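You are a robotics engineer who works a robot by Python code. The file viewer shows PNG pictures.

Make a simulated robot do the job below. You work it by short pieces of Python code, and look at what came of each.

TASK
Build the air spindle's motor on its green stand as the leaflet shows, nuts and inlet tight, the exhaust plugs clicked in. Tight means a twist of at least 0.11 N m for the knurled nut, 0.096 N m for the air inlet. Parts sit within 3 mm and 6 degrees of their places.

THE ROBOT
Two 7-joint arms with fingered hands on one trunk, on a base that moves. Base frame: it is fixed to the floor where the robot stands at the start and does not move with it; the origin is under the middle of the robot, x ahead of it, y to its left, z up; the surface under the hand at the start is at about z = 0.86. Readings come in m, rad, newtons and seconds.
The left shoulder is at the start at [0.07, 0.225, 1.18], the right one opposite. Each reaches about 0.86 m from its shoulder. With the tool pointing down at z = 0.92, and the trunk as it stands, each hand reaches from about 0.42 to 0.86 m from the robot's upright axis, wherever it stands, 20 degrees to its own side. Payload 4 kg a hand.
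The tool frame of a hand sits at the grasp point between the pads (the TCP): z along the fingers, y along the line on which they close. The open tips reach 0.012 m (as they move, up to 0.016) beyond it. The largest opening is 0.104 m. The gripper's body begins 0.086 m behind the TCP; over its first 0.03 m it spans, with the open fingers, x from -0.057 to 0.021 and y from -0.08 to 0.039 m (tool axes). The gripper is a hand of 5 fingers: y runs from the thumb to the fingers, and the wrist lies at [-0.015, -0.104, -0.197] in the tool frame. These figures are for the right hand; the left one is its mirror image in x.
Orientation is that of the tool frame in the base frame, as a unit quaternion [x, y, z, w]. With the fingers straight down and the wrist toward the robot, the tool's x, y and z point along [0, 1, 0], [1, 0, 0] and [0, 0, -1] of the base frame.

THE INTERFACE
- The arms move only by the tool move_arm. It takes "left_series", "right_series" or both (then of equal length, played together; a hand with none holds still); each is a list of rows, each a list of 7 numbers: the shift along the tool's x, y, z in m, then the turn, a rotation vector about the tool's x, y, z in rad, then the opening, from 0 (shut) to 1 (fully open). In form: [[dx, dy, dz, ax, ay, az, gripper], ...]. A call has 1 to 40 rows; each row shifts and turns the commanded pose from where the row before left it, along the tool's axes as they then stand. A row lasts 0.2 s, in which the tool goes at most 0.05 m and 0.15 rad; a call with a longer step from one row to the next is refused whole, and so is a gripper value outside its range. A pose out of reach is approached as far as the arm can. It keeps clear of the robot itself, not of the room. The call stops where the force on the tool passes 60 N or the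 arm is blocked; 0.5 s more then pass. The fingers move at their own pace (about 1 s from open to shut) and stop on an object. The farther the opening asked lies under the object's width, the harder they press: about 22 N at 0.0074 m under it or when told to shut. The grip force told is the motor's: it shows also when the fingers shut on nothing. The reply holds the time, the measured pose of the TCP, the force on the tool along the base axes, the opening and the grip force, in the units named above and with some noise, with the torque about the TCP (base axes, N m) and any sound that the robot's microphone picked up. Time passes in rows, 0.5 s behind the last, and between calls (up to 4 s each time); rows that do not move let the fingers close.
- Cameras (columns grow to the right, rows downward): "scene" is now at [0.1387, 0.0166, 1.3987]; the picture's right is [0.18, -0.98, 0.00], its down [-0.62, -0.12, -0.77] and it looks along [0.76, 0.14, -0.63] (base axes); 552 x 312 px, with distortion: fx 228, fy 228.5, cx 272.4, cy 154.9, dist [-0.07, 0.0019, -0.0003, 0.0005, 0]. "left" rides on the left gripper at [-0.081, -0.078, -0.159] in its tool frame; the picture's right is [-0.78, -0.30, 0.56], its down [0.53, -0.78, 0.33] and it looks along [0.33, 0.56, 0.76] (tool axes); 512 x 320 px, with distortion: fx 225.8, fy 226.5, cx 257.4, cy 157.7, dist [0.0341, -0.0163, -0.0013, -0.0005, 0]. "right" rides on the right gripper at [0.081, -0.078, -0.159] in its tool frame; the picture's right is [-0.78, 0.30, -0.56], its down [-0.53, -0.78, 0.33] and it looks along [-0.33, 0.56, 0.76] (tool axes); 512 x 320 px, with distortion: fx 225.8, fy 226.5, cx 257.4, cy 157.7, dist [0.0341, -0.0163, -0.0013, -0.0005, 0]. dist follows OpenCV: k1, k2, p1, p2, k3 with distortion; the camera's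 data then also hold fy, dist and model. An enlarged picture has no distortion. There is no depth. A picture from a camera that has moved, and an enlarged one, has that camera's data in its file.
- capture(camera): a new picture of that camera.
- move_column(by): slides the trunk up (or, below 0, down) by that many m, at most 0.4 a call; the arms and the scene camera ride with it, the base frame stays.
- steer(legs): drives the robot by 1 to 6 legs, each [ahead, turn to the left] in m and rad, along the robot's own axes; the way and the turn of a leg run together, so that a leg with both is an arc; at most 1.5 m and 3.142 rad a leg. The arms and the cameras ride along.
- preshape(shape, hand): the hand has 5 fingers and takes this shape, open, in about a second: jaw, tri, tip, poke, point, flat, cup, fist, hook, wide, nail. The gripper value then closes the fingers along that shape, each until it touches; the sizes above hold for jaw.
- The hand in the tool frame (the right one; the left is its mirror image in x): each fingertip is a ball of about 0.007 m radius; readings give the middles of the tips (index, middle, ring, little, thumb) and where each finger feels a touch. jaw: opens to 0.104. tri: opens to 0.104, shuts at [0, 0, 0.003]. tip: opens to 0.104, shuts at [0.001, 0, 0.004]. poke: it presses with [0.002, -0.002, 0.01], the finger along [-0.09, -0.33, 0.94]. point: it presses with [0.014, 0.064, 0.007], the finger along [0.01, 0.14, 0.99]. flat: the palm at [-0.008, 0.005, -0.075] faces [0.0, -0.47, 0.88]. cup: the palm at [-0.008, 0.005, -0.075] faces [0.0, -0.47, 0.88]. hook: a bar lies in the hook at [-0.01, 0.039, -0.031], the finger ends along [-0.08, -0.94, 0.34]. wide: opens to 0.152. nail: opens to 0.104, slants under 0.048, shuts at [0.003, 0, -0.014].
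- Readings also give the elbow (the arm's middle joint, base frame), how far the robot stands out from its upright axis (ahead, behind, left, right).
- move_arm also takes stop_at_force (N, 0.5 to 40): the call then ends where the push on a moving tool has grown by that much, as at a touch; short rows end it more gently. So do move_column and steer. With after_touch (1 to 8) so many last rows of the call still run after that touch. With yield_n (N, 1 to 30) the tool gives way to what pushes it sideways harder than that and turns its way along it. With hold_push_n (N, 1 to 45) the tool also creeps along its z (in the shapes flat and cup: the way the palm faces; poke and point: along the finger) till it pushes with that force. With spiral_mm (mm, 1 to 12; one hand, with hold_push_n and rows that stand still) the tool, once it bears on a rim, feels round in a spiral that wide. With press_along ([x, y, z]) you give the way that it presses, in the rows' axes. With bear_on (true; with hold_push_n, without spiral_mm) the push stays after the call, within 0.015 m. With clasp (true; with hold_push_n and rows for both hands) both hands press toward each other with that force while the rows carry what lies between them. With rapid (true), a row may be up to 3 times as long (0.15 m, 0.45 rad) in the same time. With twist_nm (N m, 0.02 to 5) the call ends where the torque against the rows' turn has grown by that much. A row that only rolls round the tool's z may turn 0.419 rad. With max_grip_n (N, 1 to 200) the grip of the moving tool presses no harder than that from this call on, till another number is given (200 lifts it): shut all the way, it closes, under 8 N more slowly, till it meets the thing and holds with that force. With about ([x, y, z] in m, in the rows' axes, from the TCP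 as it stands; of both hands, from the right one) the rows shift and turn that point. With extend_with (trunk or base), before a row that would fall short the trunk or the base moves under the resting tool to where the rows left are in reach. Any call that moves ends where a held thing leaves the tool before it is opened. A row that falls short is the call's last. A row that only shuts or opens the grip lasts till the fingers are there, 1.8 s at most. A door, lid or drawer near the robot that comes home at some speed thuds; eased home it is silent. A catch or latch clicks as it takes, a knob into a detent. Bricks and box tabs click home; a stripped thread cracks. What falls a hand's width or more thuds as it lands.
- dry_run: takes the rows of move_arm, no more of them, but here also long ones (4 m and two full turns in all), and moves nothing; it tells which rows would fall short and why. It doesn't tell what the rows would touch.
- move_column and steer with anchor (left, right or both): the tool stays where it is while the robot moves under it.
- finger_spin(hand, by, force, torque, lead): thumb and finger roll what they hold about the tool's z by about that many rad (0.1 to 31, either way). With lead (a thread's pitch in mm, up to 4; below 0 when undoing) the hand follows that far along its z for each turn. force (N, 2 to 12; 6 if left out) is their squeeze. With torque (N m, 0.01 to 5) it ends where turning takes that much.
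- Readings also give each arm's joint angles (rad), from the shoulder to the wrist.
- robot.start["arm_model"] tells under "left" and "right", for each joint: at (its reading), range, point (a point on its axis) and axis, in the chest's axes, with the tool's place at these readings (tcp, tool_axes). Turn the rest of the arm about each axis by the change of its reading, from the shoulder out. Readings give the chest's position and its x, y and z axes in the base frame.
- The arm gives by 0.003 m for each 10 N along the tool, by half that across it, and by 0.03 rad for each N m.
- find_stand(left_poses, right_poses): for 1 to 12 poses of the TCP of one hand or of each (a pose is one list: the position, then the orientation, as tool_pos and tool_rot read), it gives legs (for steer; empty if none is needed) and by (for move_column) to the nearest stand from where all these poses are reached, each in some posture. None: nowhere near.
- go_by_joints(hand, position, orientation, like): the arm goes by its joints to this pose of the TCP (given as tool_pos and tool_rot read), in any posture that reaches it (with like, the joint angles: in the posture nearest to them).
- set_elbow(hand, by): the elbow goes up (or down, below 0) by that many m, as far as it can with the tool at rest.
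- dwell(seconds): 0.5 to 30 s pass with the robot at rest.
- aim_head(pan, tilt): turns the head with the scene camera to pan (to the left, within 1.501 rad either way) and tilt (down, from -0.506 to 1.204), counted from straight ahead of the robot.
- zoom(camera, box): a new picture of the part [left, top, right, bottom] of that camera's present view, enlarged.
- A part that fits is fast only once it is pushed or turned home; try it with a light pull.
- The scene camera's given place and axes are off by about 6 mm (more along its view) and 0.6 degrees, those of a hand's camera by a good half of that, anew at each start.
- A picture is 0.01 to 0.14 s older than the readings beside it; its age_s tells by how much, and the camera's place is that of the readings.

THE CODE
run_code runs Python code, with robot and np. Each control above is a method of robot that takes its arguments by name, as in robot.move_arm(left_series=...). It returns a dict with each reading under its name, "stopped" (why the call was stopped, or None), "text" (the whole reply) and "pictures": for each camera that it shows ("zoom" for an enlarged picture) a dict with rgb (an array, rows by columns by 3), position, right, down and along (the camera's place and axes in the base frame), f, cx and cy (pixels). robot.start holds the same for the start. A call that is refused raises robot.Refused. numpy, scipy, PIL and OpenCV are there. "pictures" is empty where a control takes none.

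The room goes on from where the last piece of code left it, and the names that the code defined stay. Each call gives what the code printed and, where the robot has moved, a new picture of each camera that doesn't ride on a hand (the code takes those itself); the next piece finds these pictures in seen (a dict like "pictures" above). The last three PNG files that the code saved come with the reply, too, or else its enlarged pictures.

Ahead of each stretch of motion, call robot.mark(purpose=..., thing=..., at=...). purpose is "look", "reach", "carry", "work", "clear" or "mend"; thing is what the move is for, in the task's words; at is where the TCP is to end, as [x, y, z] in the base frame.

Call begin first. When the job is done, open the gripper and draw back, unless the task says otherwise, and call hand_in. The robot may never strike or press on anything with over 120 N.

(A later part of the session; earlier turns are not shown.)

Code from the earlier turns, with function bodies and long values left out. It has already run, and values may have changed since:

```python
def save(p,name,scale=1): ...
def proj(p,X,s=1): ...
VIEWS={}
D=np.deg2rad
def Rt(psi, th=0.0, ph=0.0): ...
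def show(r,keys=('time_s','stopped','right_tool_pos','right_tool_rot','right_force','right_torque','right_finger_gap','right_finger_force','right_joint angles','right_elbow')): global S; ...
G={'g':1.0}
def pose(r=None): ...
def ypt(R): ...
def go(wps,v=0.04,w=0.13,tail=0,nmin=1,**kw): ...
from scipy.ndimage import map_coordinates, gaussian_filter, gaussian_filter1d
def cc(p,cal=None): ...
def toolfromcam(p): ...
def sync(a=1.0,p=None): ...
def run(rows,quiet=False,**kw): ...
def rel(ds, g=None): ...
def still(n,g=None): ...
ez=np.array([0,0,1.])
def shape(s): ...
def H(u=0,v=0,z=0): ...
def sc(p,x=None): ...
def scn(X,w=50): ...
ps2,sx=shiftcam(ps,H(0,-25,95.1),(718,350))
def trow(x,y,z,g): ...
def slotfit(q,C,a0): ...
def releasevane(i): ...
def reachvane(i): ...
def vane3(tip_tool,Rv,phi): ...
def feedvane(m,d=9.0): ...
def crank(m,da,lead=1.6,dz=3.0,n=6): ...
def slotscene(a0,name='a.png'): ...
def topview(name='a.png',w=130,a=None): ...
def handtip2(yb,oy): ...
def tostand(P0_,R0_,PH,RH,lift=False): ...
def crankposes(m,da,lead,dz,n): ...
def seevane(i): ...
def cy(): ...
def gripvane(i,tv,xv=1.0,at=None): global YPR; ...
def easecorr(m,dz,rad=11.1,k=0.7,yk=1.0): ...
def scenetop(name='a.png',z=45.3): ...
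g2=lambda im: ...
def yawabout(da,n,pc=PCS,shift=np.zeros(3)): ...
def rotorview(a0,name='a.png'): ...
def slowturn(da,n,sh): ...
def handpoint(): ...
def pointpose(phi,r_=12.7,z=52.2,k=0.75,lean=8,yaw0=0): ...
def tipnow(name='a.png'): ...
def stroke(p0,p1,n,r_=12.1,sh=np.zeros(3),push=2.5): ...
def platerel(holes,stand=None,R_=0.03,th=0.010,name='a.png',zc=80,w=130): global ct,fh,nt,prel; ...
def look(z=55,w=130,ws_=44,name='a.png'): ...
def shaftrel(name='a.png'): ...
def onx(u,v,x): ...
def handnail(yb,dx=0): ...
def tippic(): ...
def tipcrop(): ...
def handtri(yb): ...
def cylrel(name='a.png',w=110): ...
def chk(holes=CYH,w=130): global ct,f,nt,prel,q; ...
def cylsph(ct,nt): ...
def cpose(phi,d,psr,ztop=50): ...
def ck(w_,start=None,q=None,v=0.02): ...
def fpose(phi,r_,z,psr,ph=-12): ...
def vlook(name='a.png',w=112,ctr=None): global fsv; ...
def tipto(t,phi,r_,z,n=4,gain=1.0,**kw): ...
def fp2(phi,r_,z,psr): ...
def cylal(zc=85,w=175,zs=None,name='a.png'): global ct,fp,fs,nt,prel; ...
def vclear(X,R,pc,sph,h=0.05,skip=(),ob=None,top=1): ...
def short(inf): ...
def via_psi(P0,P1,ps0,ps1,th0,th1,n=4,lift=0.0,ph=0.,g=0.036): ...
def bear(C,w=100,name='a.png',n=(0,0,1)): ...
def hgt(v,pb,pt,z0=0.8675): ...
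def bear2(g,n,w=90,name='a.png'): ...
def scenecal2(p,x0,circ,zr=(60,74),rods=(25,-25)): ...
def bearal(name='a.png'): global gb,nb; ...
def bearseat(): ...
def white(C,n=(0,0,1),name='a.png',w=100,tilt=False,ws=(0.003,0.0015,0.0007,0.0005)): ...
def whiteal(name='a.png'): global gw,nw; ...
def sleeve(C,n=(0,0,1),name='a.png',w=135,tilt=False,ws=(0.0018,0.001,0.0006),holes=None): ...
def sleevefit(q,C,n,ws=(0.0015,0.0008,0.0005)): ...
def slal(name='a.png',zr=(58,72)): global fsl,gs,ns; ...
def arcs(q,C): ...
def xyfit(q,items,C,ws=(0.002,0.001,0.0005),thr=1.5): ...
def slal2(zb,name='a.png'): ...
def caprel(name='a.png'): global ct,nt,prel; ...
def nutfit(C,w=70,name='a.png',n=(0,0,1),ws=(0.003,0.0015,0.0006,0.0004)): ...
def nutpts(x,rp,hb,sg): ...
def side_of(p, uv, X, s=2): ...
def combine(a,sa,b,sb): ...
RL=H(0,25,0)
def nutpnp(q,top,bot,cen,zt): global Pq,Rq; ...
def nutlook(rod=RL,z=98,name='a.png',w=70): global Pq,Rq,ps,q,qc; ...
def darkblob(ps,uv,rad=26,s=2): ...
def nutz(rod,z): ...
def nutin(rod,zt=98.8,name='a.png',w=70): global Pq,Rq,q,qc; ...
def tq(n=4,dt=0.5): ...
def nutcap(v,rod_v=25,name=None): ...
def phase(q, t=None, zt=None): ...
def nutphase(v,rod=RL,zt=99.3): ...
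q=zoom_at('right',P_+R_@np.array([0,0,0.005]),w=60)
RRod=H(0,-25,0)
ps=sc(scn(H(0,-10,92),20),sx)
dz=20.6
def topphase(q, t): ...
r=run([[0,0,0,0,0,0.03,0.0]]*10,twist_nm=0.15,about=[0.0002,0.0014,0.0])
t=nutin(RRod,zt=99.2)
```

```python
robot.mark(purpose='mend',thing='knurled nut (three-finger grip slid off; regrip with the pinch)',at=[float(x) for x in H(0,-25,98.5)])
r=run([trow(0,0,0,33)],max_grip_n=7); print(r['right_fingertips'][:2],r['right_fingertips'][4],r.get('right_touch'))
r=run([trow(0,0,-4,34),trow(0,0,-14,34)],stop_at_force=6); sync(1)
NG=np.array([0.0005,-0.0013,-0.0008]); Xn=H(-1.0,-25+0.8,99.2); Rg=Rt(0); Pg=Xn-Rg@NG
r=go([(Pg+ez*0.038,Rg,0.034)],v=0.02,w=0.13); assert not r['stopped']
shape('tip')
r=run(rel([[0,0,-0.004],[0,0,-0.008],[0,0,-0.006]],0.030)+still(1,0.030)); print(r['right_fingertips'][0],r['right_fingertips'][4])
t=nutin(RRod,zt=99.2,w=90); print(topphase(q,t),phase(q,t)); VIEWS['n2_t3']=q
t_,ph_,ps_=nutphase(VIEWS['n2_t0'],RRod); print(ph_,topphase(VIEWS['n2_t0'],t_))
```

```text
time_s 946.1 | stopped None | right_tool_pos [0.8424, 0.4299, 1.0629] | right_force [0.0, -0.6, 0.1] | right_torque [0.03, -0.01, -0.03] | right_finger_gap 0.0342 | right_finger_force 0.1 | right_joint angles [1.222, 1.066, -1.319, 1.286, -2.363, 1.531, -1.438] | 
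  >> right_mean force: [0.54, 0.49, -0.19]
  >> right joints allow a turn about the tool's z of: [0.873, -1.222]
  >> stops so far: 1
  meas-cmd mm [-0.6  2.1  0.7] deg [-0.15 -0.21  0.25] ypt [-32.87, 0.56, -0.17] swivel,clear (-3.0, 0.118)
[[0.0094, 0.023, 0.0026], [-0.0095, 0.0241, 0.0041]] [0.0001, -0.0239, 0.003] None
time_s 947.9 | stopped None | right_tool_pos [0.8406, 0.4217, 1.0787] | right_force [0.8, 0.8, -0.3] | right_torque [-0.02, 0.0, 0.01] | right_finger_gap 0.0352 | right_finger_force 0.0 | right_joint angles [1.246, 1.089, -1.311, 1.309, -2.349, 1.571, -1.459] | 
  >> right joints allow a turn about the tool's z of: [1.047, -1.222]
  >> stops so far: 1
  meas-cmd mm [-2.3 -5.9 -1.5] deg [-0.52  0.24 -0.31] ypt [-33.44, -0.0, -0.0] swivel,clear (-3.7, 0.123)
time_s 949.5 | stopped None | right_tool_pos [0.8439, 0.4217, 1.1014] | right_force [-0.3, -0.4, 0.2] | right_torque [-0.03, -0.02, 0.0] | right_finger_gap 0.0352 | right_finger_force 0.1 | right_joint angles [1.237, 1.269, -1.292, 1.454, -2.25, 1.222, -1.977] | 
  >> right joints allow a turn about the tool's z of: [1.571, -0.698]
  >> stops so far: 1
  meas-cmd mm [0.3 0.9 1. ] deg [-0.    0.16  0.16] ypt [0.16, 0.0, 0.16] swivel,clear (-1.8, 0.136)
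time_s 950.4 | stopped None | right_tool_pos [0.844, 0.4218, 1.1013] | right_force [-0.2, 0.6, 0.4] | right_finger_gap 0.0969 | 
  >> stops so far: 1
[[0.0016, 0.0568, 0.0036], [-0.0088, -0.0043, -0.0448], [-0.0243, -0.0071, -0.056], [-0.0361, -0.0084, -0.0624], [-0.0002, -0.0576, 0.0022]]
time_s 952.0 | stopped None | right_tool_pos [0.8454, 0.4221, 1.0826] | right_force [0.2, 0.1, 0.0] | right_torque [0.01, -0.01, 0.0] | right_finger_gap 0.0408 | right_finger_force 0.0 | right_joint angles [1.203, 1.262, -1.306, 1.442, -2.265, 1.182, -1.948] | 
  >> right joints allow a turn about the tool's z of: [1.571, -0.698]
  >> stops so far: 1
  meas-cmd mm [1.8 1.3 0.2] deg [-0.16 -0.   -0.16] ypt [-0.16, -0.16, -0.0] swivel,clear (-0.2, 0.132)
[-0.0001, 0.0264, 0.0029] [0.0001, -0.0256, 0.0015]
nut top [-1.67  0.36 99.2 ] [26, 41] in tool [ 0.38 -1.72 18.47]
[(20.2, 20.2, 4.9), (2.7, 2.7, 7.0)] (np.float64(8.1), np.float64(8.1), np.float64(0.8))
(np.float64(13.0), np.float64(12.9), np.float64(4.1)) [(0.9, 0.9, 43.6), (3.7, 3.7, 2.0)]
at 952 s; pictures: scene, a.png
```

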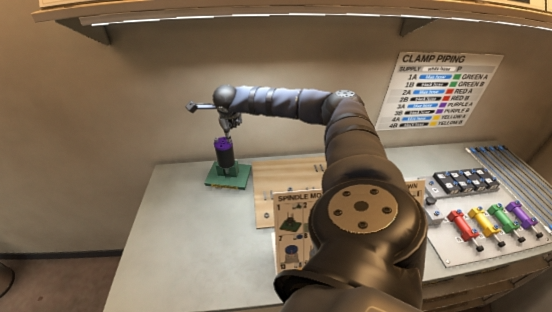

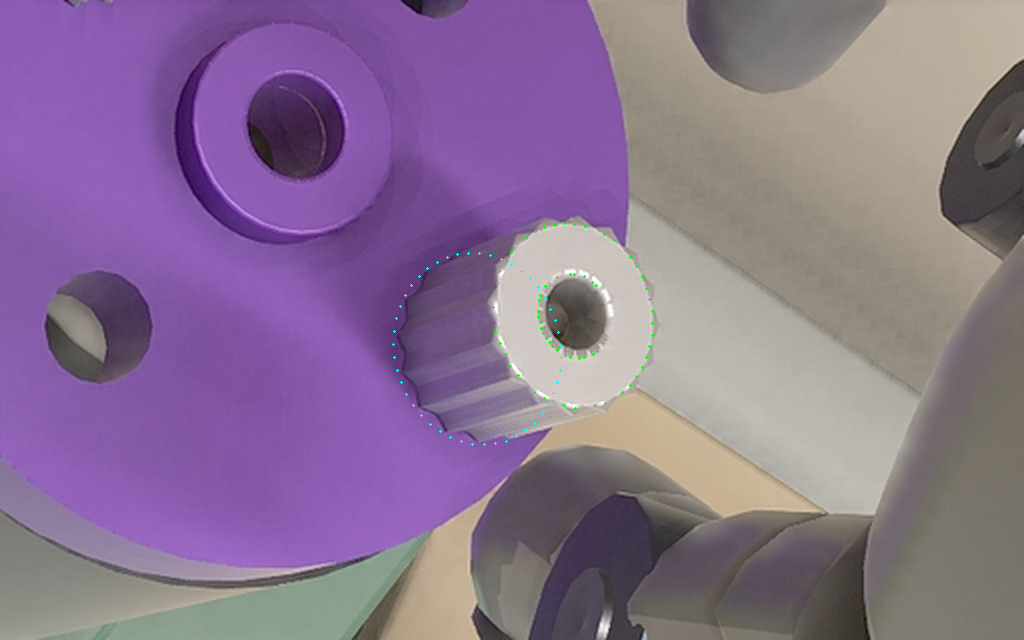

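```python
def kphase(v,t,plot=False):
    Pv,Rv=toolfromcam(v); C=Pv+Rv@t; qc=cc(v); im=np.asarray(v['rgb']).astype(float); im=255*(im/255)**0.6
    gx=gaussian_filter(im,(0.8,0.8,0),order=(0,1,0)); gy=gaussian_filter(im,(0.8,0.8,0),order=(1,0,0)); sc_=[]; phs=np.arange(0,22.5,0.5)
    tt=np.linspace(0.15,0.85,5)
    for ph in phs:
        a=D(ph+np.arange(33)*11.25); rr=np.where(np.arange(33)%2==0,0.008,0.00728); pts=np.c_[rr*np.cos(a),rr*np.sin(a),0*a]; s=0
        for dz,sel in((0.0004,np.ones(32,bool)),(0.0157,np.cos(a[:32]-D(-44))>0.3)):
            uv=proj(qc,C+(pts+[0,0,dz])@Rv.T); A,B=uv[:-1][sel],uv[1:][sel]; n=(B-A)[:,::-1]*[1,-1]; n/=np.linalg.norm(n,axis=1)[:,None]
            p=A[:,None]+(B-A)[:,None]*tt[None,:,None]; g=np.zeros(p.shape[:2])
            for k in range(3): g+=(map_coordinates(gx[...,k],[p[...,1],p[...,0]],order=1)*n[:,0:1]+map_coordinates(gy[...,k],[p[...,1],p[...,0]],order=1)*n[:,1:2])**2
            s+=np.minimum(np.sqrt(g),10).sum()
        sc_.append(s)
    sc_=np.array(sc_); z=(sc_*np.exp(2j*np.pi*phs/22.5)).sum(); ph=phs[np.argmax(sc_)]; ph2=np.rad2deg(np.angle(z))/16%22.5
    return dict(tool=float(ph),world=round(float((ph-ypt(Rv)[0])%22.5),1),w2=round(float((ph2-ypt(Rv)[0])%22.5),1),c=round(float(sc_.max()/sc_.min()),2))
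for k in('n1_t0','n1_t1','n1_t2','n1_t3','n1_t4','n2_t0','n2_t1','n2_t2','n2_t3'):
    t_,_,_=nutphase(VIEWS[k],RL if k[1]=='1' else RRod); print(k,kphase(VIEWS[k],t_))
dz=19.0
r=run([trow(0,0.2,dz*0.42,28),trow(0,0.1,dz*0.32,26),trow(0,0,dz*0.17,24),trow(0,0,dz*0.09,22)],stop_at_force=3); print(r.get('right_touch'))
t=nutin(RRod,zt=99.2); print(kphase(q,t))
```

```text
n1_t0 {'tool': 20.5, 'world': 8.7, 'w2': 6.2, 'c': 1.18}
n1_t1 {'tool': 16.0, 'world': 1.2, 'w2': 1.2, 'c': 1.24}
n1_t2 {'tool': 8.0, 'world': 15.8, 'w2': 16.2, 'c': 1.27}
n1_t3 {'tool': 20.5, 'world': 15.4, 'w2': 15.6, 'c': 1.26}
n1_t4 {'tool': 7.5, 'world': 18.2, 'w2': 19.5, 'c': 1.31}
n2_t0 {'tool': 5.0, 'world': 5.0, 'w2': 4.3, 'c': 1.28}
n2_t1 {'tool': 11.0, 'world': 4.3, 'w2': 4.2, 'c': 1.21}
n2_t2 {'tool': 3.0, 'world': 13.5, 'w2': 14.4, 'c': 1.15}
n2_t3 {'tool': 2.5, 'world': 2.5, 'w2': 1.2, 'c': 1.31}
time_s 953.6 | stopped None | right_tool_pos [0.8444, 0.4225, 1.0645] | right_force [0.2, -0.1, -0.4] | right_torque [-0.01, 0.02, -0.01] | right_finger_gap 0.0227 | right_finger_force 0.1 | right_joint angles [1.173, 1.248, -1.316, 1.428, -2.283, 1.148, -1.923] | 
  >> right_touch: [-, -, -, -, [-0.0007, -0.0089, 0.0013]]
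  >> right joints allow a turn about the tool's z of: [1.571, -0.698]
  >> stops so far: 1
  meas-cmd mm [0.5 1.7 1.1] deg [-0.16 -0.   -0.  ] ypt [0.0, -0.16, -0.0] swivel,clear (1.0, 0.127)
[None, None, None, None, [-0.0007, -0.0089, 0.0013]]
nut top [-2.91  0.84 99.2 ] [23, 40] in tool [-1.11 -1.38  0.31]
{'tool': 2.0, 'world': 2.0, 'w2': 2.5, 'c': 1.23}
at 954 s; pictures: scene, a.png
```

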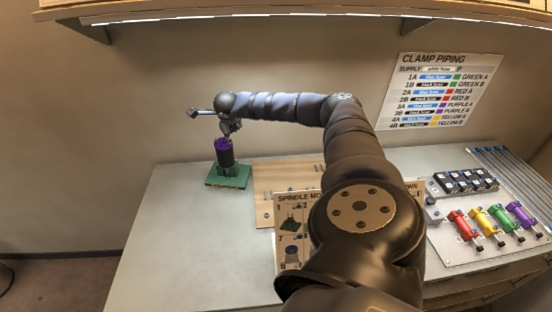

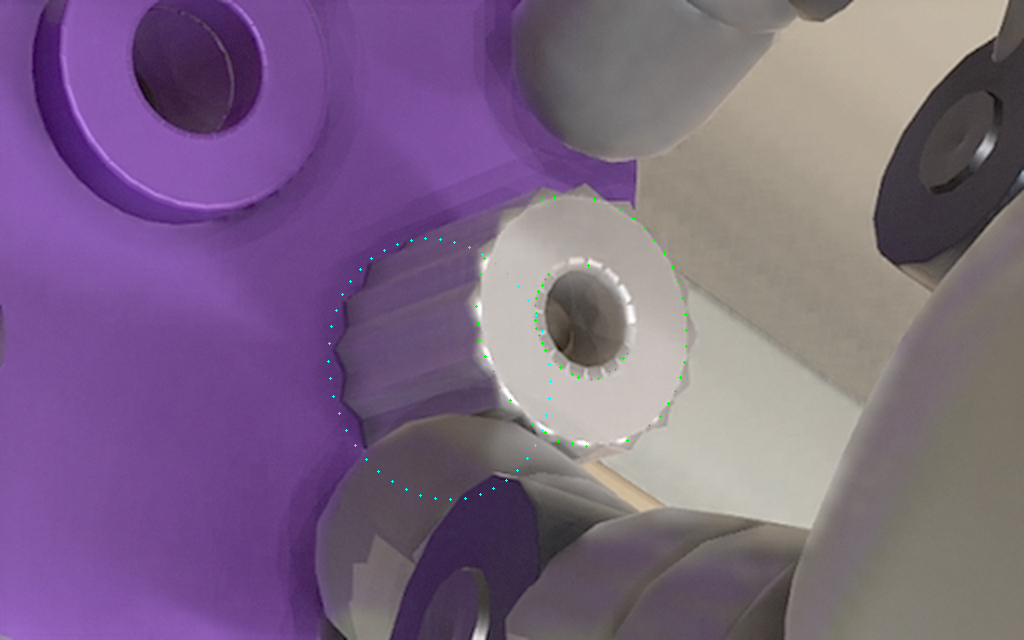

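```python
def st_():
    r=S; print('   idx',np.round(np.array(r['right_fingertips'][0])*1e3,1),'thb',np.round(np.array(r['right_fingertips'][4])*1e3,1),'touch',[None if x is None else np.round(np.array(x)*1e3,1).tolist() for x in (r.get('right_touch') or [])])
st_()
robot.mark(purpose='work',thing='knurled nut (second)',at=[float(x) for x in pose()[0]])
r=run([trow(-1.3,0,0.9,22)]+still(1,0.0),max_grip_n=7); st_()
t=nutin(RRod,zt=99.2,name='b.png')
r=run(still(2,0.0),max_grip_n=14); st_()
t=nutin(RRod,zt=99.2); print(kphase(q,t))
```

```text
idx [ 1.  17.4  3.1] thb [ -0.2 -16.    2.2] touch [None, None, None, None, [-0.7, -8.9, 1.3]]
time_s 954.9 | stopped None | right_tool_pos [0.8457, 0.4194, 1.0634] | right_force [1.0, 0.2, 0.0] | right_torque [-0.03, -0.03, -0.03] | right_finger_gap 0.0128 | right_finger_force 4.2 | right_joint angles [1.169, 1.251, -1.316, 1.428, -2.281, 1.143, -1.923] | 
  >> right_touch: [[0.002, 0.0063, 0.0041], -, -, -, [0.0005, -0.0098, 0.0031]]
  >> right joints allow a turn about the tool's z of: [1.571, -0.698]
  >> stops so far: 1
  meas-cmd mm [ 1.8 -0.1  0.9] deg [-0.16 -0.   -0.16] ypt [-0.16, -0.16, -0.0] swivel,clear (1.2, 0.127)
   idx [ 1.2 11.4  4.8] thb [ -0.1 -15.9   3.2] touch [[2.0, 6.3, 4.1], None, None, None, [0.5, -9.8, 3.1]]
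nut top [-2.11  0.49 99.2 ] [20, 39] in tool [ 1.3  -1.85 -0.39]
time_s 956.0 | stopped None | right_tool_pos [0.8458, 0.4191, 1.0634] | right_force [0.7, -1.5, -0.7] | right_torque [0.03, -0.04, 0.02] | right_finger_gap 0.011 | right_finger_force 6.5 | right_joint angles [1.169, 1.253, -1.316, 1.428, -2.281, 1.143, -1.923] | 
  >> right_mean force: [0.13, -1.09, 0.17]
  >> right_touch: [[0.0017, 0.0062, 0.0042], -, -, -, [0.0005, -0.0098, 0.0025]]
  >> right joints allow a turn about the tool's z of: [1.571, -0.698]
  >> stops so far: 1
  meas-cmd mm [ 1.9 -0.4  0.9] deg [-0.16 -0.   -0.16] ypt [-0.16, -0.16, -0.0] swivel,clear (1.2, 0.127)
   idx [ 1.3 10.3  3.7] thb [ -0.1 -15.9   3.2] touch [[1.7, 6.2, 4.2], None, None, None, [0.5, -9.8, 2.5]]
nut top [-2.05  0.49 99.2 ] [25, 32] in tool [ 1.53 -1.94 -0.39]
{'tool': 2.5, 'world': 2.6, 'w2': 2.9, 'c': 1.27}
at 956 s; pictures: scene, b.png, a.png
```

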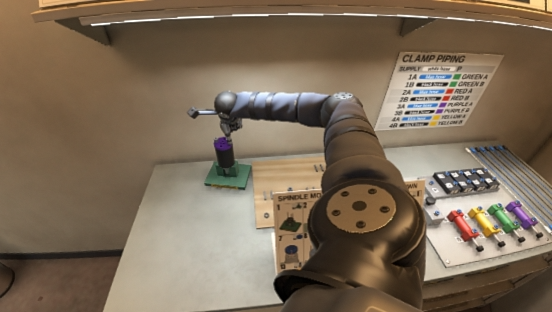

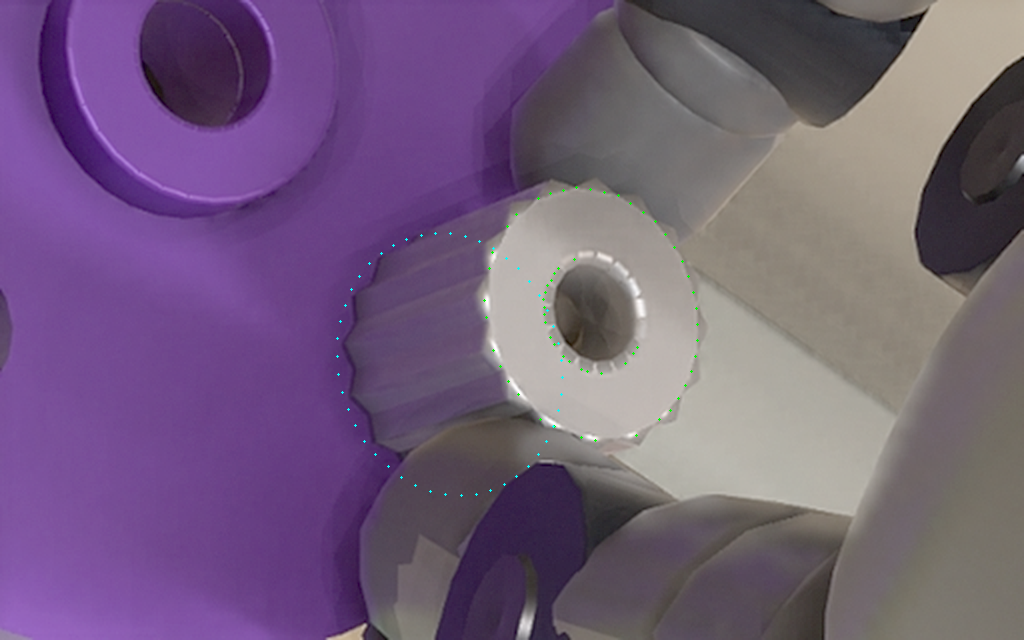

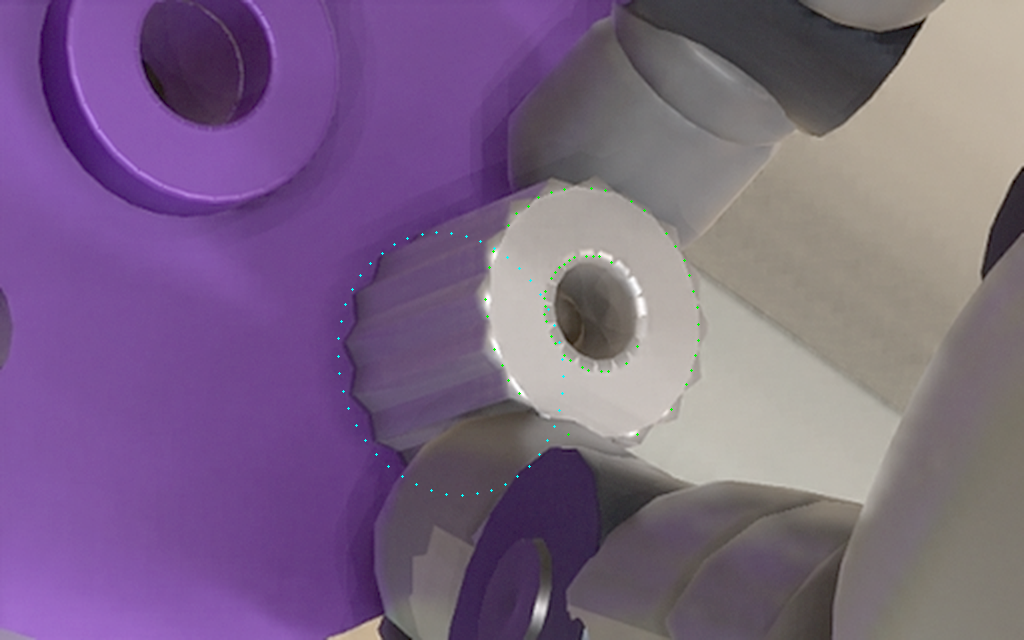

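```python
r=run(still(3,0.0),max_grip_n=200); st_()
for i in range(2):
    r=robot.dwell(seconds=0.6); print(r['right_finger_force'],r['right_finger_gap'],r['right_mean force'],r['right_torque'],r['right_tool_pos']); S=r; st_()
t=nutin(RRod,zt=99.2); print(kphase(q,t))
```

```text
time_s 957.3 | stopped None | right_tool_pos [0.8449, 0.4226, 1.0632] | right_force [-0.1, 1.4, -0.5] | right_torque [-0.01, -0.02, 0.04] | right_finger_gap 0.0088 | right_finger_force 9.8 | right_joint angles [1.169, 1.253, -1.316, 1.428, -2.279, 1.138, -1.932] | 
  >> right_mean force: [0.26, -0.87, 0.1]
  >> right_touch: [[0.0006, 0.0059, 0.0039], -, -, -, [-0.0005, -0.0104, 0.0029]]
  >> right joints allow a turn about the tool's z of: [1.571, -0.698]
  >> stops so far: 1
  meas-cmd mm [1.  3.1 0.7] deg [0.   0.   0.49] ypt [0.49, -0.0, -0.0] swivel,clear (1.2, 0.128)
   idx [3.5 9.9 4. ] thb [ -1.1 -14.8   2.5] touch [[0.6, 5.9, 3.9], None, None, None, [-0.5, -10.4, 2.9]]
21.7 0.0096 [0.11, 3.62, 0.26] [0.03, 0.02, 0.03] [0.845, 0.4239, 1.063]
   idx [0.7 9.5 3.8] thb [  1.2 -14.2   3.7] touch [[0.2, 4.9, 3.8], None, None, None, [0.7, -9.8, 2.8]]
22.0 0.0085 [-0.71, 4.16, 0.3] [0.03, 0.0, 0.0] [0.8445, 0.4238, 1.063]
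   idx [1.4 8.8 3.4] thb [  0.5 -15.    3.8] touch [[0.3, 5.2, 3.9], None, None, None, [-0.6, -9.4, 2.1]]
nut top [-2.39  1.51 99.2 ] [22, 21] in tool [-2.06 -1.4   0.22]
{'tool': 5.0, 'world': 4.7, 'w2': 4.4, 'c': 1.33}
at 959 s; pictures: scene, a.png
```

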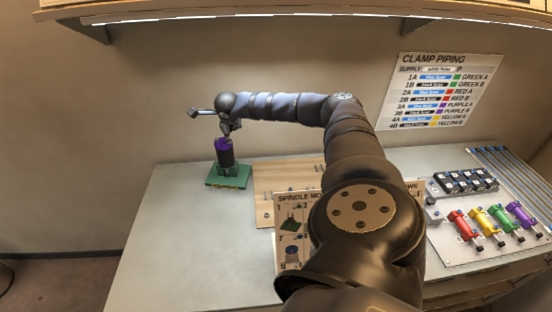

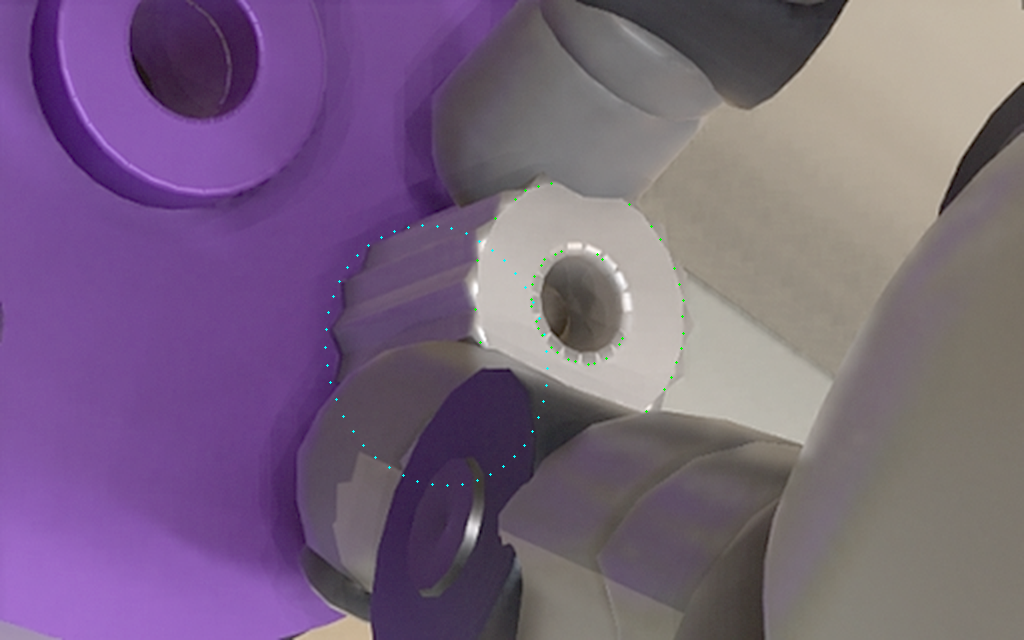

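```python
sync(1)
def meas(rod,n=3,zt=99.2,pic='a.png'):
    global S,t
    o=[];fi=[]
    for i in range(n):
        r_=robot.dwell(seconds=0.5); o.append(r_['right_torque']+r_['right_mean force']); fi.append(r_['right_fingertips'][0]+r_['right_fingertips'][4])
    S=r_; o=np.array(o); m=o.mean(0); fi=np.mean(fi,0)*1e3; P,R=pose()
    t=nutin(rod,zt=zt,name=pic); rw=R@t; tn=m[2]-(rw[0]*m[4]-rw[1]*m[3])
    print('tz',o[:,2],'about nut %.3f'%tn,'F tool',(R.T@m[3:]).round(1),'grip',r_['right_finger_force'],'idx',fi[:3].round(1),'thb',fi[3:].round(1),'psi %.1f'%ypt(R)[0],P)
    print('   ',kphase(q,t),'touch',[np.round(np.array(x)*1e3,1).tolist() for x in (r_.get('right_touch') or []) if x is not None],[l for l in r_['text'].split('\n') if 'sound' in l or 'heard' in l]); return tn
r=run([[0,0,0,0,0,0.035,0.0]]*4,twist_nm=0.16,about=[-0.002,0.0015,0.0])
tn=meas(RRod)
```

```text
time_s 959.8 | stopped None | right_tool_pos [0.8445, 0.4242, 1.0628] | right_force [0.1, 4.9, -0.1] | right_torque [0.0, 0.02, 0.05] | right_finger_gap 0.0086 | right_finger_force 21.9 | right_joint angles [1.176, 1.216, -1.311, 1.414, -2.316, 1.236, -1.801] | 
  >> right_touch: [[0.001, 0.0057, 0.0042], -, -, -, [0.0002, -0.0091, 0.0025]]
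  >> right joints allow a turn about the tool's z of: [1.396, -0.873]
  >> stops so far: 1
  meas-cmd mm [-0.3  0.2 -0.2] deg [-0.24  0.07  0.32] ypt [-7.38, 0.08, 0.09] swivel,clear (0.1, 0.124)
nut top [-1.    1.21 99.2 ] [27, 28] in tool [-2.23 -1.38 -0.17]
tz [0.04 0.08 0.07] about nut 0.071 F tool [ 5.3 -0.4  0.2] grip 21.7 idx [1.4 8.8 3.4] thb [  0.2 -14.2   3.6] psi -7.4 [0.8455 0.4228 1.0639]
    {'tool': 0.0, 'world': 7.5, 'w2': 7.9, 'c': 1.23} touch [[0.9, 5.6, 4.5], [0.0, -8.6, 2.8]] []
at 961 s; pictures: scene, a.png
```

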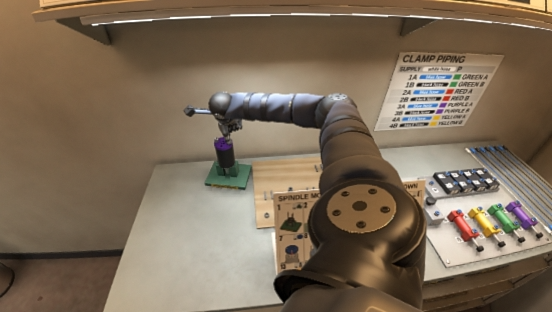

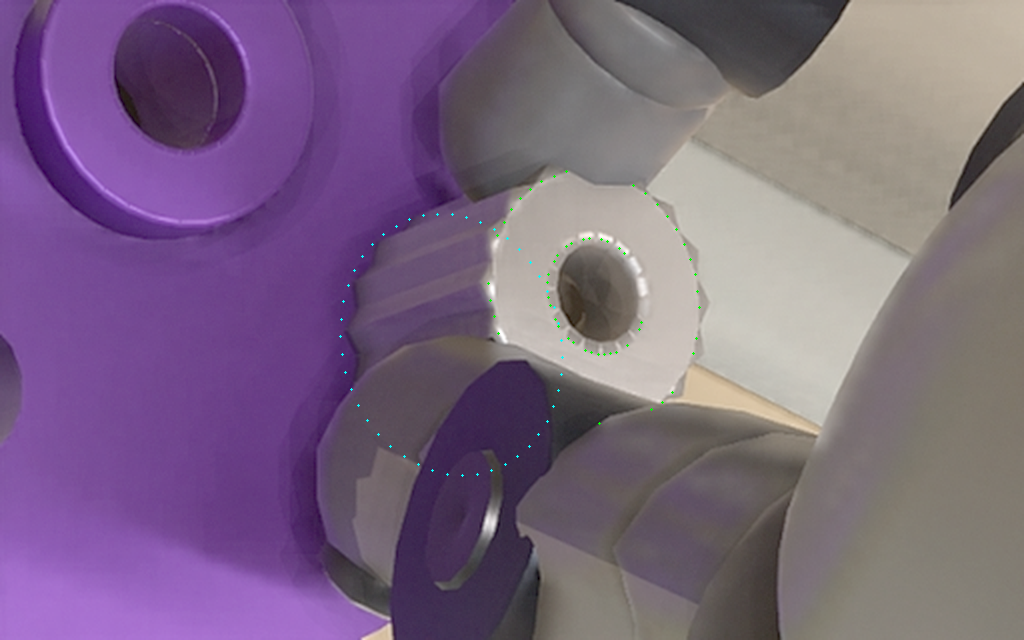

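```python
r=run([[0,0,0,0,0,0.035,0.0]]*4,twist_nm=0.12,about=[-0.002,0.0005,0.0])
tn=meas(RRod,4)
```

```text
time_s 962.4 | stopped None | right_tool_pos [0.8457, 0.4229, 1.0641] | right_force [0.8, 4.9, 0.1] | right_torque [0.07, -0.05, 0.09] | right_finger_gap 0.0081 | right_finger_force 21.2 | right_joint angles [1.185, 1.178, -1.306, 1.386, -2.34, 1.328, -1.686] | 
  >> right_touch: [[0.0006, 0.0058, 0.0037], -, -, -, [0.0003, -0.0088, 0.0026]]
  >> right joints allow a turn about the tool's z of: [1.222, -0.873]
  >> stops so far: 1
  meas-cmd mm [ 0.6 -1.1  1.1] deg [0.09 0.02 0.44] ypt [-15.27, 0.39, 0.13] swivel,clear (-1.0, 0.122)
nut top [-0.45 -0.3  99.2 ] [23, 26] in tool [-3.25 -0.53  1.23]
tz [0.09 0.09 0.05 0.08] about nut 0.083 F tool [ 3.7 -1.2 -0.1] grip 22.3 idx [1.4 8.8 3.4] thb [  0.5 -13.7   2.8] psi -15.3 [0.8456 0.4229 1.064 ]
    {'tool': 20.5, 'world': 13.2, 'w2': 14.3, 'c': 1.27} touch [[0.5, 6.3, 4.1], [-0.3, -8.5, 2.7]] []
at 964 s; pictures: scene, a.png
```

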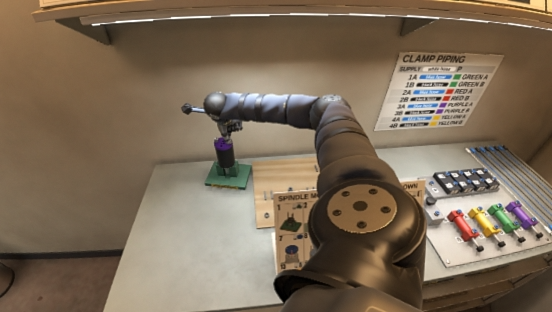

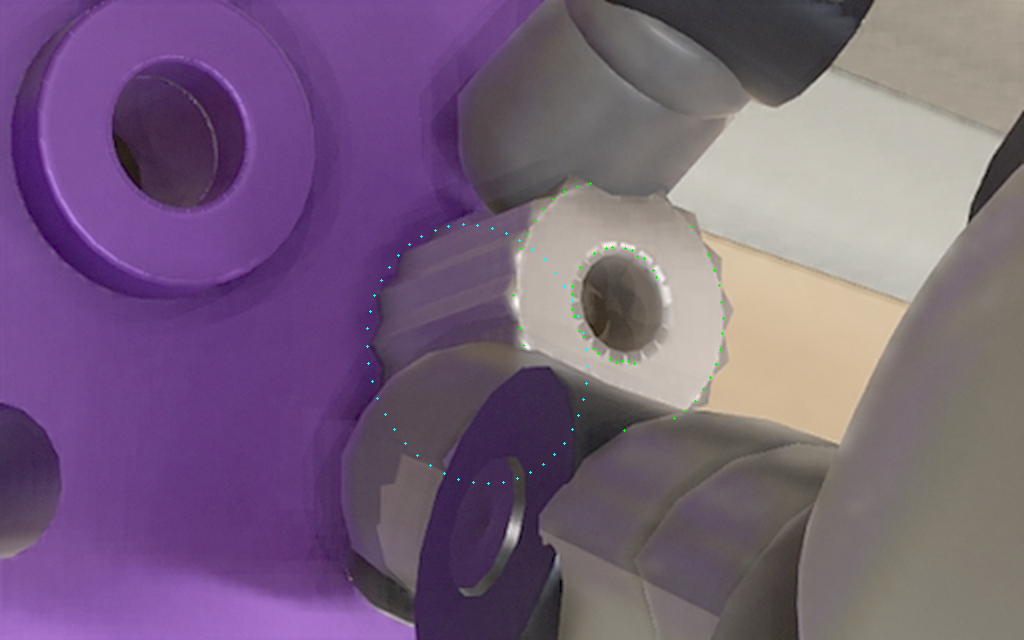

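```python
r=run([[0,0,0,0,0,0.035,0.0]]*7,twist_nm=0.10,about=[-0.002,0.0003,0.0])
tn=meas(RRod,4)
```

```text
time_s 966.1 | stopped None | right_tool_pos [0.8457, 0.4222, 1.0638] | right_force [-1.8, 3.9, -0.8] | right_torque [0.02, -0.05, 0.11] | right_finger_gap 0.0083 | right_finger_force 22.0 | right_joint angles [1.203, 1.096, -1.299, 1.3, -2.361, 1.489, -1.508] | 
  >> right_touch: [[-0.0002, 0.0063, 0.0039], -, -, -, [-0.0011, -0.0092, 0.0031]]
  >> right joints allow a turn about the tool's z of: [1.047, -1.222]
  >> stops so far: 1
  meas-cmd mm [ 0.1 -1.7  0.8] deg [-0.01 -0.09  0.43] ypt [-29.33, 0.31, 0.08] swivel,clear (-2.9, 0.118)
nut top [-1.16  2.51 99.2 ] [6, 20] in tool [-2.58 -8.01 -0.36]
tz [-0.03 -0.03  0.   -0.01] about nut 0.011 F tool [ 5.6  6.2 -0.3] grip 21.8 idx [1.3 3.6 3.2] thb [ 9.7  3.8 -1.9] psi -30.0 [0.8512 0.4199 1.0638]
    {'tool': 17.0, 'world': 2.1, 'w2': 2.7, 'c': 1.48} touch [[3.0, 0.8, 3.6]] []
at 968 s; pictures: scene, a.png
```

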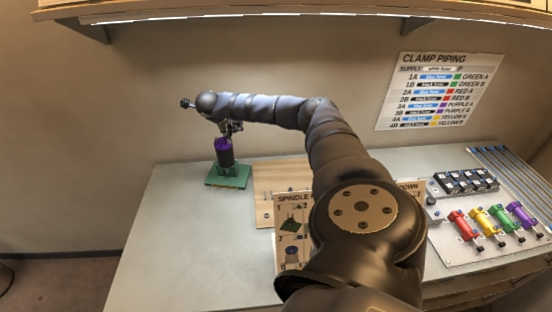

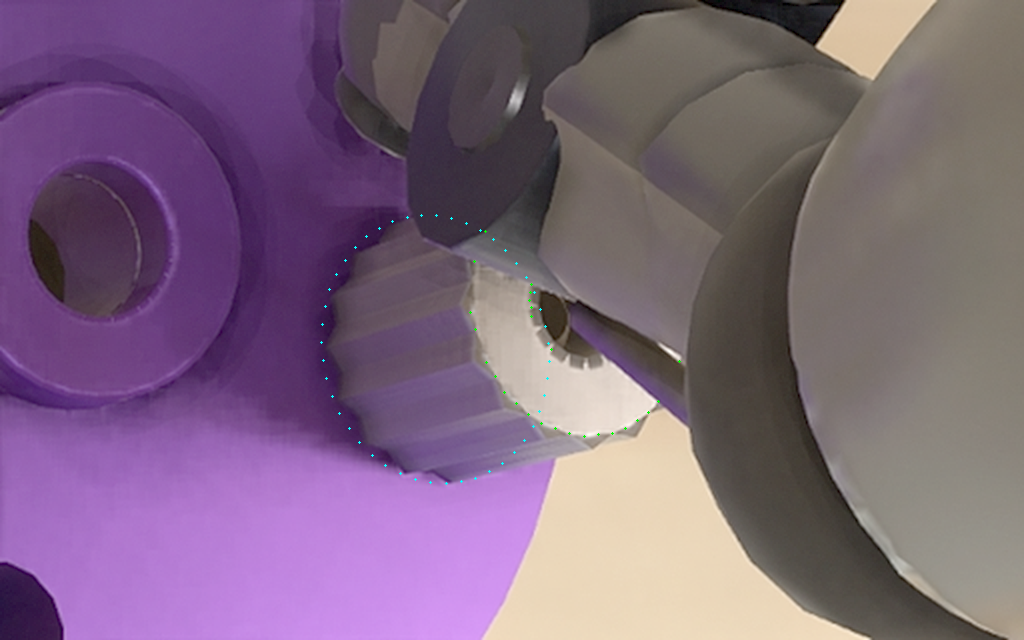

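```python
robot.mark(purpose='mend',thing='knurled nut (thumb slid over its edge)',at=[float(x) for x in H(0,-25,98)])
r=run([trow(0,0,-4,0),trow(0,0,-5,0),trow(0,0,-1,30)]+still(2,0.030),max_grip_n=7,stop_at_force=10); st_()
r=run([trow(0,0,0.3,30)]+still(1,0.030)); sync(1); st_()
t=nutin(RRod,zt=99.2); print(kphase(q,t))
```

```text
time_s 969.6 | stopped None | right_tool_pos [0.8468, 0.4187, 1.0735] | right_force [-0.1, -0.3, -0.7] | right_torque [0.0, 0.02, 0.02] | right_finger_gap 0.031 | right_finger_force 0.0 | right_joint angles [1.218, 1.103, -1.292, 1.307, -2.358, 1.511, -1.517] | 
  >> right_mean force: [0.44, 0.15, 0.63]
  >> right joints allow a turn about the tool's z of: [1.047, -1.222]
  >> stops so far: 1
  meas-cmd mm [ 1.2 -5.1  0.5] deg [-0.13  0.11 -0.24] ypt [-30.0, 0.11, 0.2] swivel,clear (-3.5, 0.121)
   idx [-0.1 22.1  4. ] thb [ -0.8 -24.4   2.8] touch []
time_s 970.1 | stopped None | right_tool_pos [0.8472, 0.4189, 1.0733] | right_force [0.4, 0.5, 0.1] | right_torque [-0.01, -0.01, 0.01] | right_finger_gap 0.0311 | right_finger_force 0.1 | right_joint angles [1.218, 1.103, -1.292, 1.307, -2.358, 1.511, -1.517] | 
  >> right joints allow a turn about the tool's z of: [1.047, -1.222]
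  >> stops so far: 1
  meas-cmd mm [0.4 0.2 0.1] deg [-0.  -0.   0.1] ypt [-29.9, 0.11, 0.2] swivel,clear (-3.5, 0.121)
   idx [-0.1 22.1  4. ] thb [ -0.5 -23.8   2.9] touch []
nut top [ 0.17  1.69 99.2 ] [31, 21] in tool [-0.33 -3.69  9.82]
{'tool': 20.0, 'world': 4.9, 'w2': 4.6, 'c': 1.33}
at 970 s; pictures: scene, a.png
```

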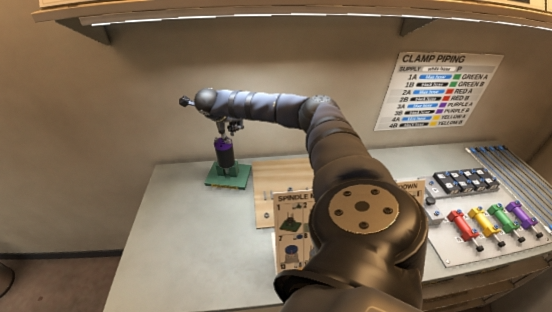

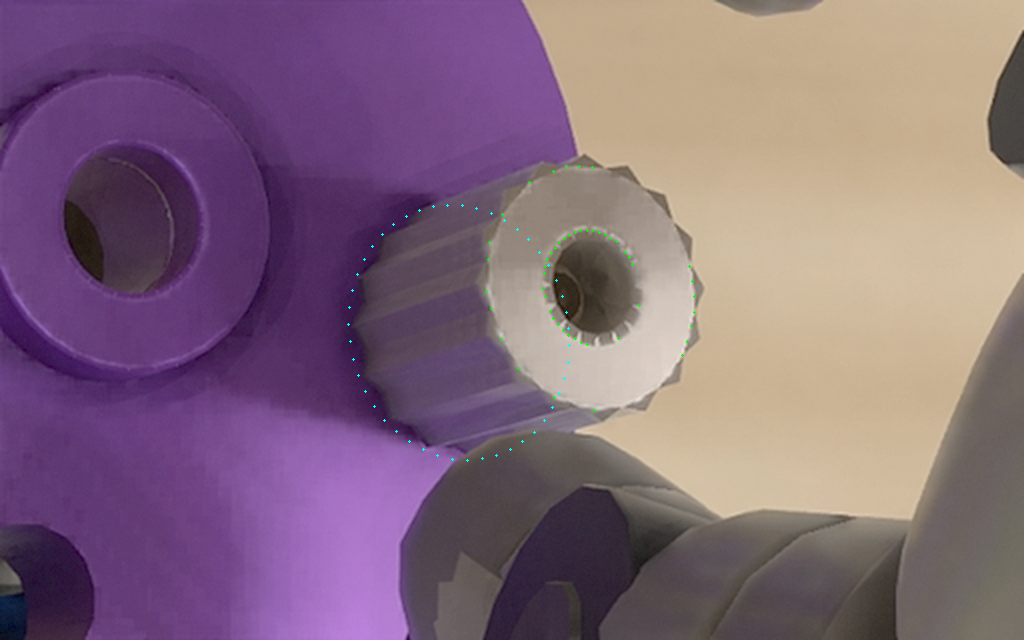

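```python
robot.mark(purpose='work',thing='knurled nut (second)',at=[float(x) for x in H(0,-25,97.5)])
r=run([trow(-0.4,-1.2,5,28),trow(-0.2,-0.7,4,26),trow(0,0,2.3,25)]+still(1,0.024),stop_at_force=3); st_()
t=nutin(RRod,zt=99.2); print(kphase(q,t))
def standchk():
    global ps
    ps=sc(scn(H(0,-10,92),20),sx); save({'rgb':g2(ps['rgb'])},'b.png',2)
    nutz(RL,99); print('plug hole',side_of(ps,darkblob(ps,proj(ps,H(-22,0,82.8),2),40),H(-22,0,0))[:2])
standchk()
```

```text
time_s 971.4 | stopped None | right_tool_pos [0.8454, 0.42, 1.062] | right_force [0.4, 0.5, 0.2] | right_torque [-0.03, 0.03, -0.01] | right_finger_gap 0.0247 | right_finger_force 0.1 | right_joint angles [1.197, 1.1, -1.299, 1.306, -2.361, 1.494, -1.497] | 
  >> right joints allow a turn about the tool's z of: [1.047, -1.222]
  >> stops so far: 1
  meas-cmd mm [ 0.2  0.6 -0. ] deg [0. 0. 0.] ypt [-29.9, 0.11, 0.2] swivel,clear (-2.7, 0.118)
   idx [ 0.3 18.6  4.1] thb [ -0.4 -20.3   2.1] touch []
nut top [-1.68  0.72 99.2 ] [21, 22] in tool [ 0.57 -2.15 -2.2 ]
{'tool': 21.0, 'world': 5.9, 'w2': 4.9, 'c': 1.29}
scene: nut top hole [350.4 289. ] side -0.24 height 98.98
plug hole (np.float64(0.34071553440264324), np.float64(82.62308449764055))
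at 971 s; pictures: scene, a.png, b.png
```

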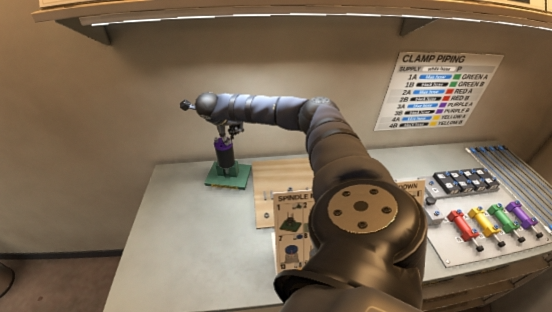

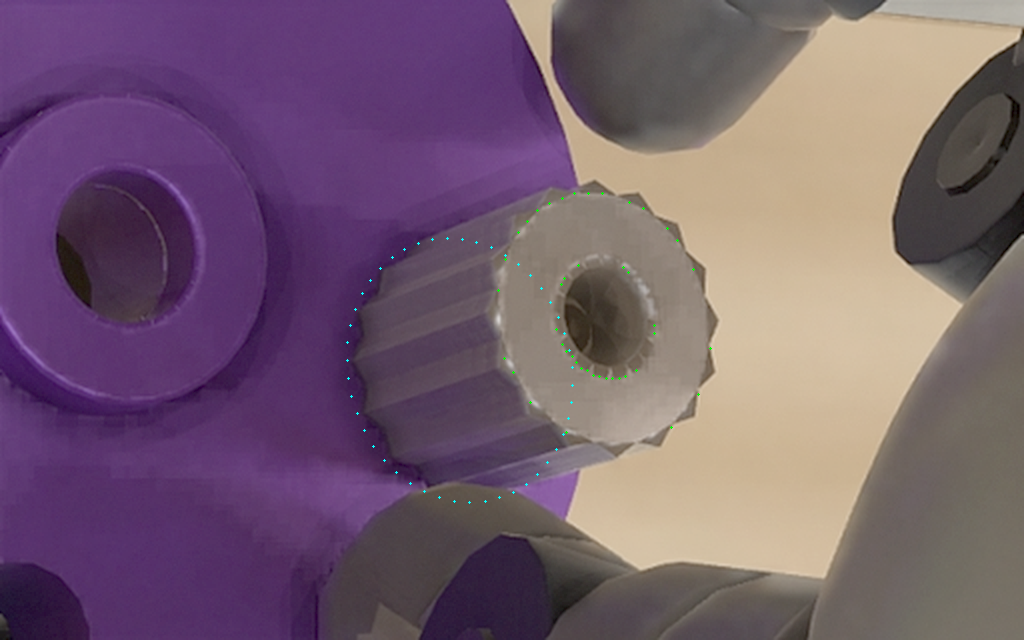

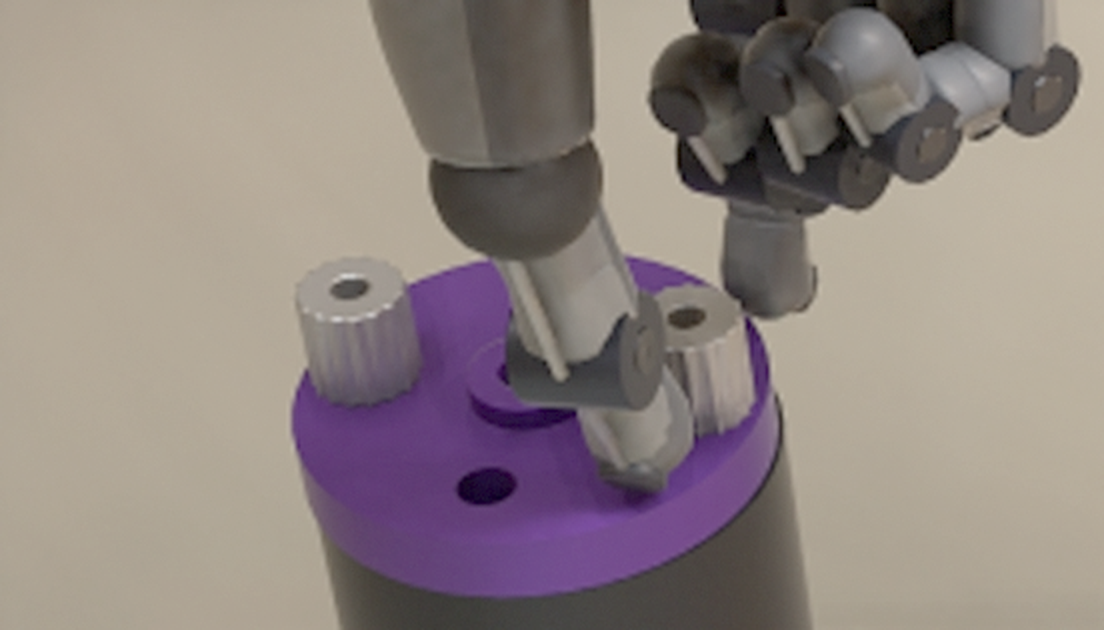

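```python
def quick(r):
    global S
    S=r; P,R=pose(); F=np.array(r.get('right_mean force',r['right_force'])); tc=[x for x in (r.get('right_touch') or []) if x is not None]
    print('  t',r['time_s'],'tz',r['right_torque'][2],'F tool',(R.T@F).round(1),'grip',r['right_finger_force'],'gap',r['right_finger_gap'],'psi %.1f'%ypt(R)[0],P,r['stopped'],[l for l in r['text'].split('\n') if 'sound' in l or 'heard' in l]); st_()
    ft=r['right_fingertips']; return len(tc)==2 and ft[0][1]-ft[4][1]>0.018
def tighten(steps_deg,target=0.15,opening=26,ab=(-0.001,-0.0005,0.0)):
    P0=pose()[0]; R0=pose()[1]
    ok=quick(robot.move_arm(right_series=still(1,0.0),max_grip_n=7))
    r=robot.move_arm(right_series=still(2,0.0),max_grip_n=200); ok=quick(r)
    if r['right_finger_force']<19: r=robot.dwell(seconds=0.5); ok=quick(r)
    tz=[]
    for a in steps_deg:
        if not ok: print('grip lost'); break
        n=int(np.ceil(D(a)/0.045)); sh=R0.T@(pose()[0]-P0)
        r=robot.move_arm(right_series=[[0,0,0,0,0,float(D(a)/n),0.0]]*n,about=[float(ab[0]-0.4*sh[0]),float(ab[1]),0.0],twist_nm=float(max(0.05,target+0.02-(tz[-1] if tz else 0))))
        ok=quick(r); tz.append(r['right_torque'][2])
        if r['stopped'] or tz[-1]>=target: break
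    if ok:
        r=robot.dwell(seconds=0.5); quick(r); tz.append(r['right_torque'][2])
        r=robot.move_arm(right_series=[trow(0,0,0,opening)],max_grip_n=7); G['g']=opening/104; quick(r)
    sync(1); return ok,tz
ok,tz=tighten([14,12])
t=nutin(RRod,zt=99.2); print(ok,tz,kphase(q,t))
```

```text
t 972.9 tz -0.03 F tool [ 0.1  0.1 -0.2] grip 7.0 gap 0.0139 psi -30.0 [0.8455 0.4196 1.0617] None []
   idx [2.  9.7 2.6] thb [  0.5 -15.7   2.9] touch [[2.0, 5.2, 2.9], None, None, None, [0.2, -9.9, 2.9]]
  t 973.8 tz -0.04 F tool [-0.3 -0.1 -0.1] grip 22.3 gap 0.0097 psi -30.0 [0.8455 0.4197 1.0619] None []
   idx [1.4 9.  4. ] thb [ -0.4 -14.2   3.5] touch [[2.0, 4.9, 4.3], None, None, None, [-0.1, -10.4, 2.9]]
  t 975.6 tz 0.04 F tool [-0.3  1.4 -0.8] grip 22.6 gap 0.009 psi -44.0 [0.8454 0.4202 1.0617] None []
   idx [1.4 9.  4. ] thb [ -1.6 -14.2   2.1] touch [[0.7, 5.0, 4.2], None, None, None, [-1.0, -10.1, 1.5]]
  t 977.0 tz 0.13 F tool [-0.3  0.6 -0.2] grip 21.7 gap 0.0083 psi -55.9 [0.8457 0.4203 1.0616] None []
   idx [1.4 9.  4. ] thb [ -2.7 -15.6   1.7] touch [[0.4, 6.7, 4.4], None, None, None, [-1.2, -9.8, 1.7]]
  t 977.5 tz 0.14 F tool [ 0.8  1.6 -0.7] grip 22.1 gap 0.0083 psi -55.9 [0.8455 0.4201 1.0617] None []
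   idx [1.4 9.  4. ] thb [ -2.3 -15.2   2.8] touch [[-0.3, 5.6, 3.5], None, None, None, [-0.7, -10.5, 1.7]]
  t 979.0 tz -0.02 F tool [ 0.1  0.4 -0.3] grip 0.0 gap 0.0283 psi -56.2 [0.8454 0.4203 1.0615] None []
   idx [-0.3 21.4  4.2] thb [ -0.8 -22.    2.8] touch []
nut top [-0.35  1.09 99.2 ] [23, 23] in tool [-0.93 -1.8  -2.21]
True [0.04, 0.13, 0.14] {'tool': 21.0, 'world': 9.5, 'w2': 10.1, 'c': 1.34}
at 979 s; pictures: scene, a.png
```

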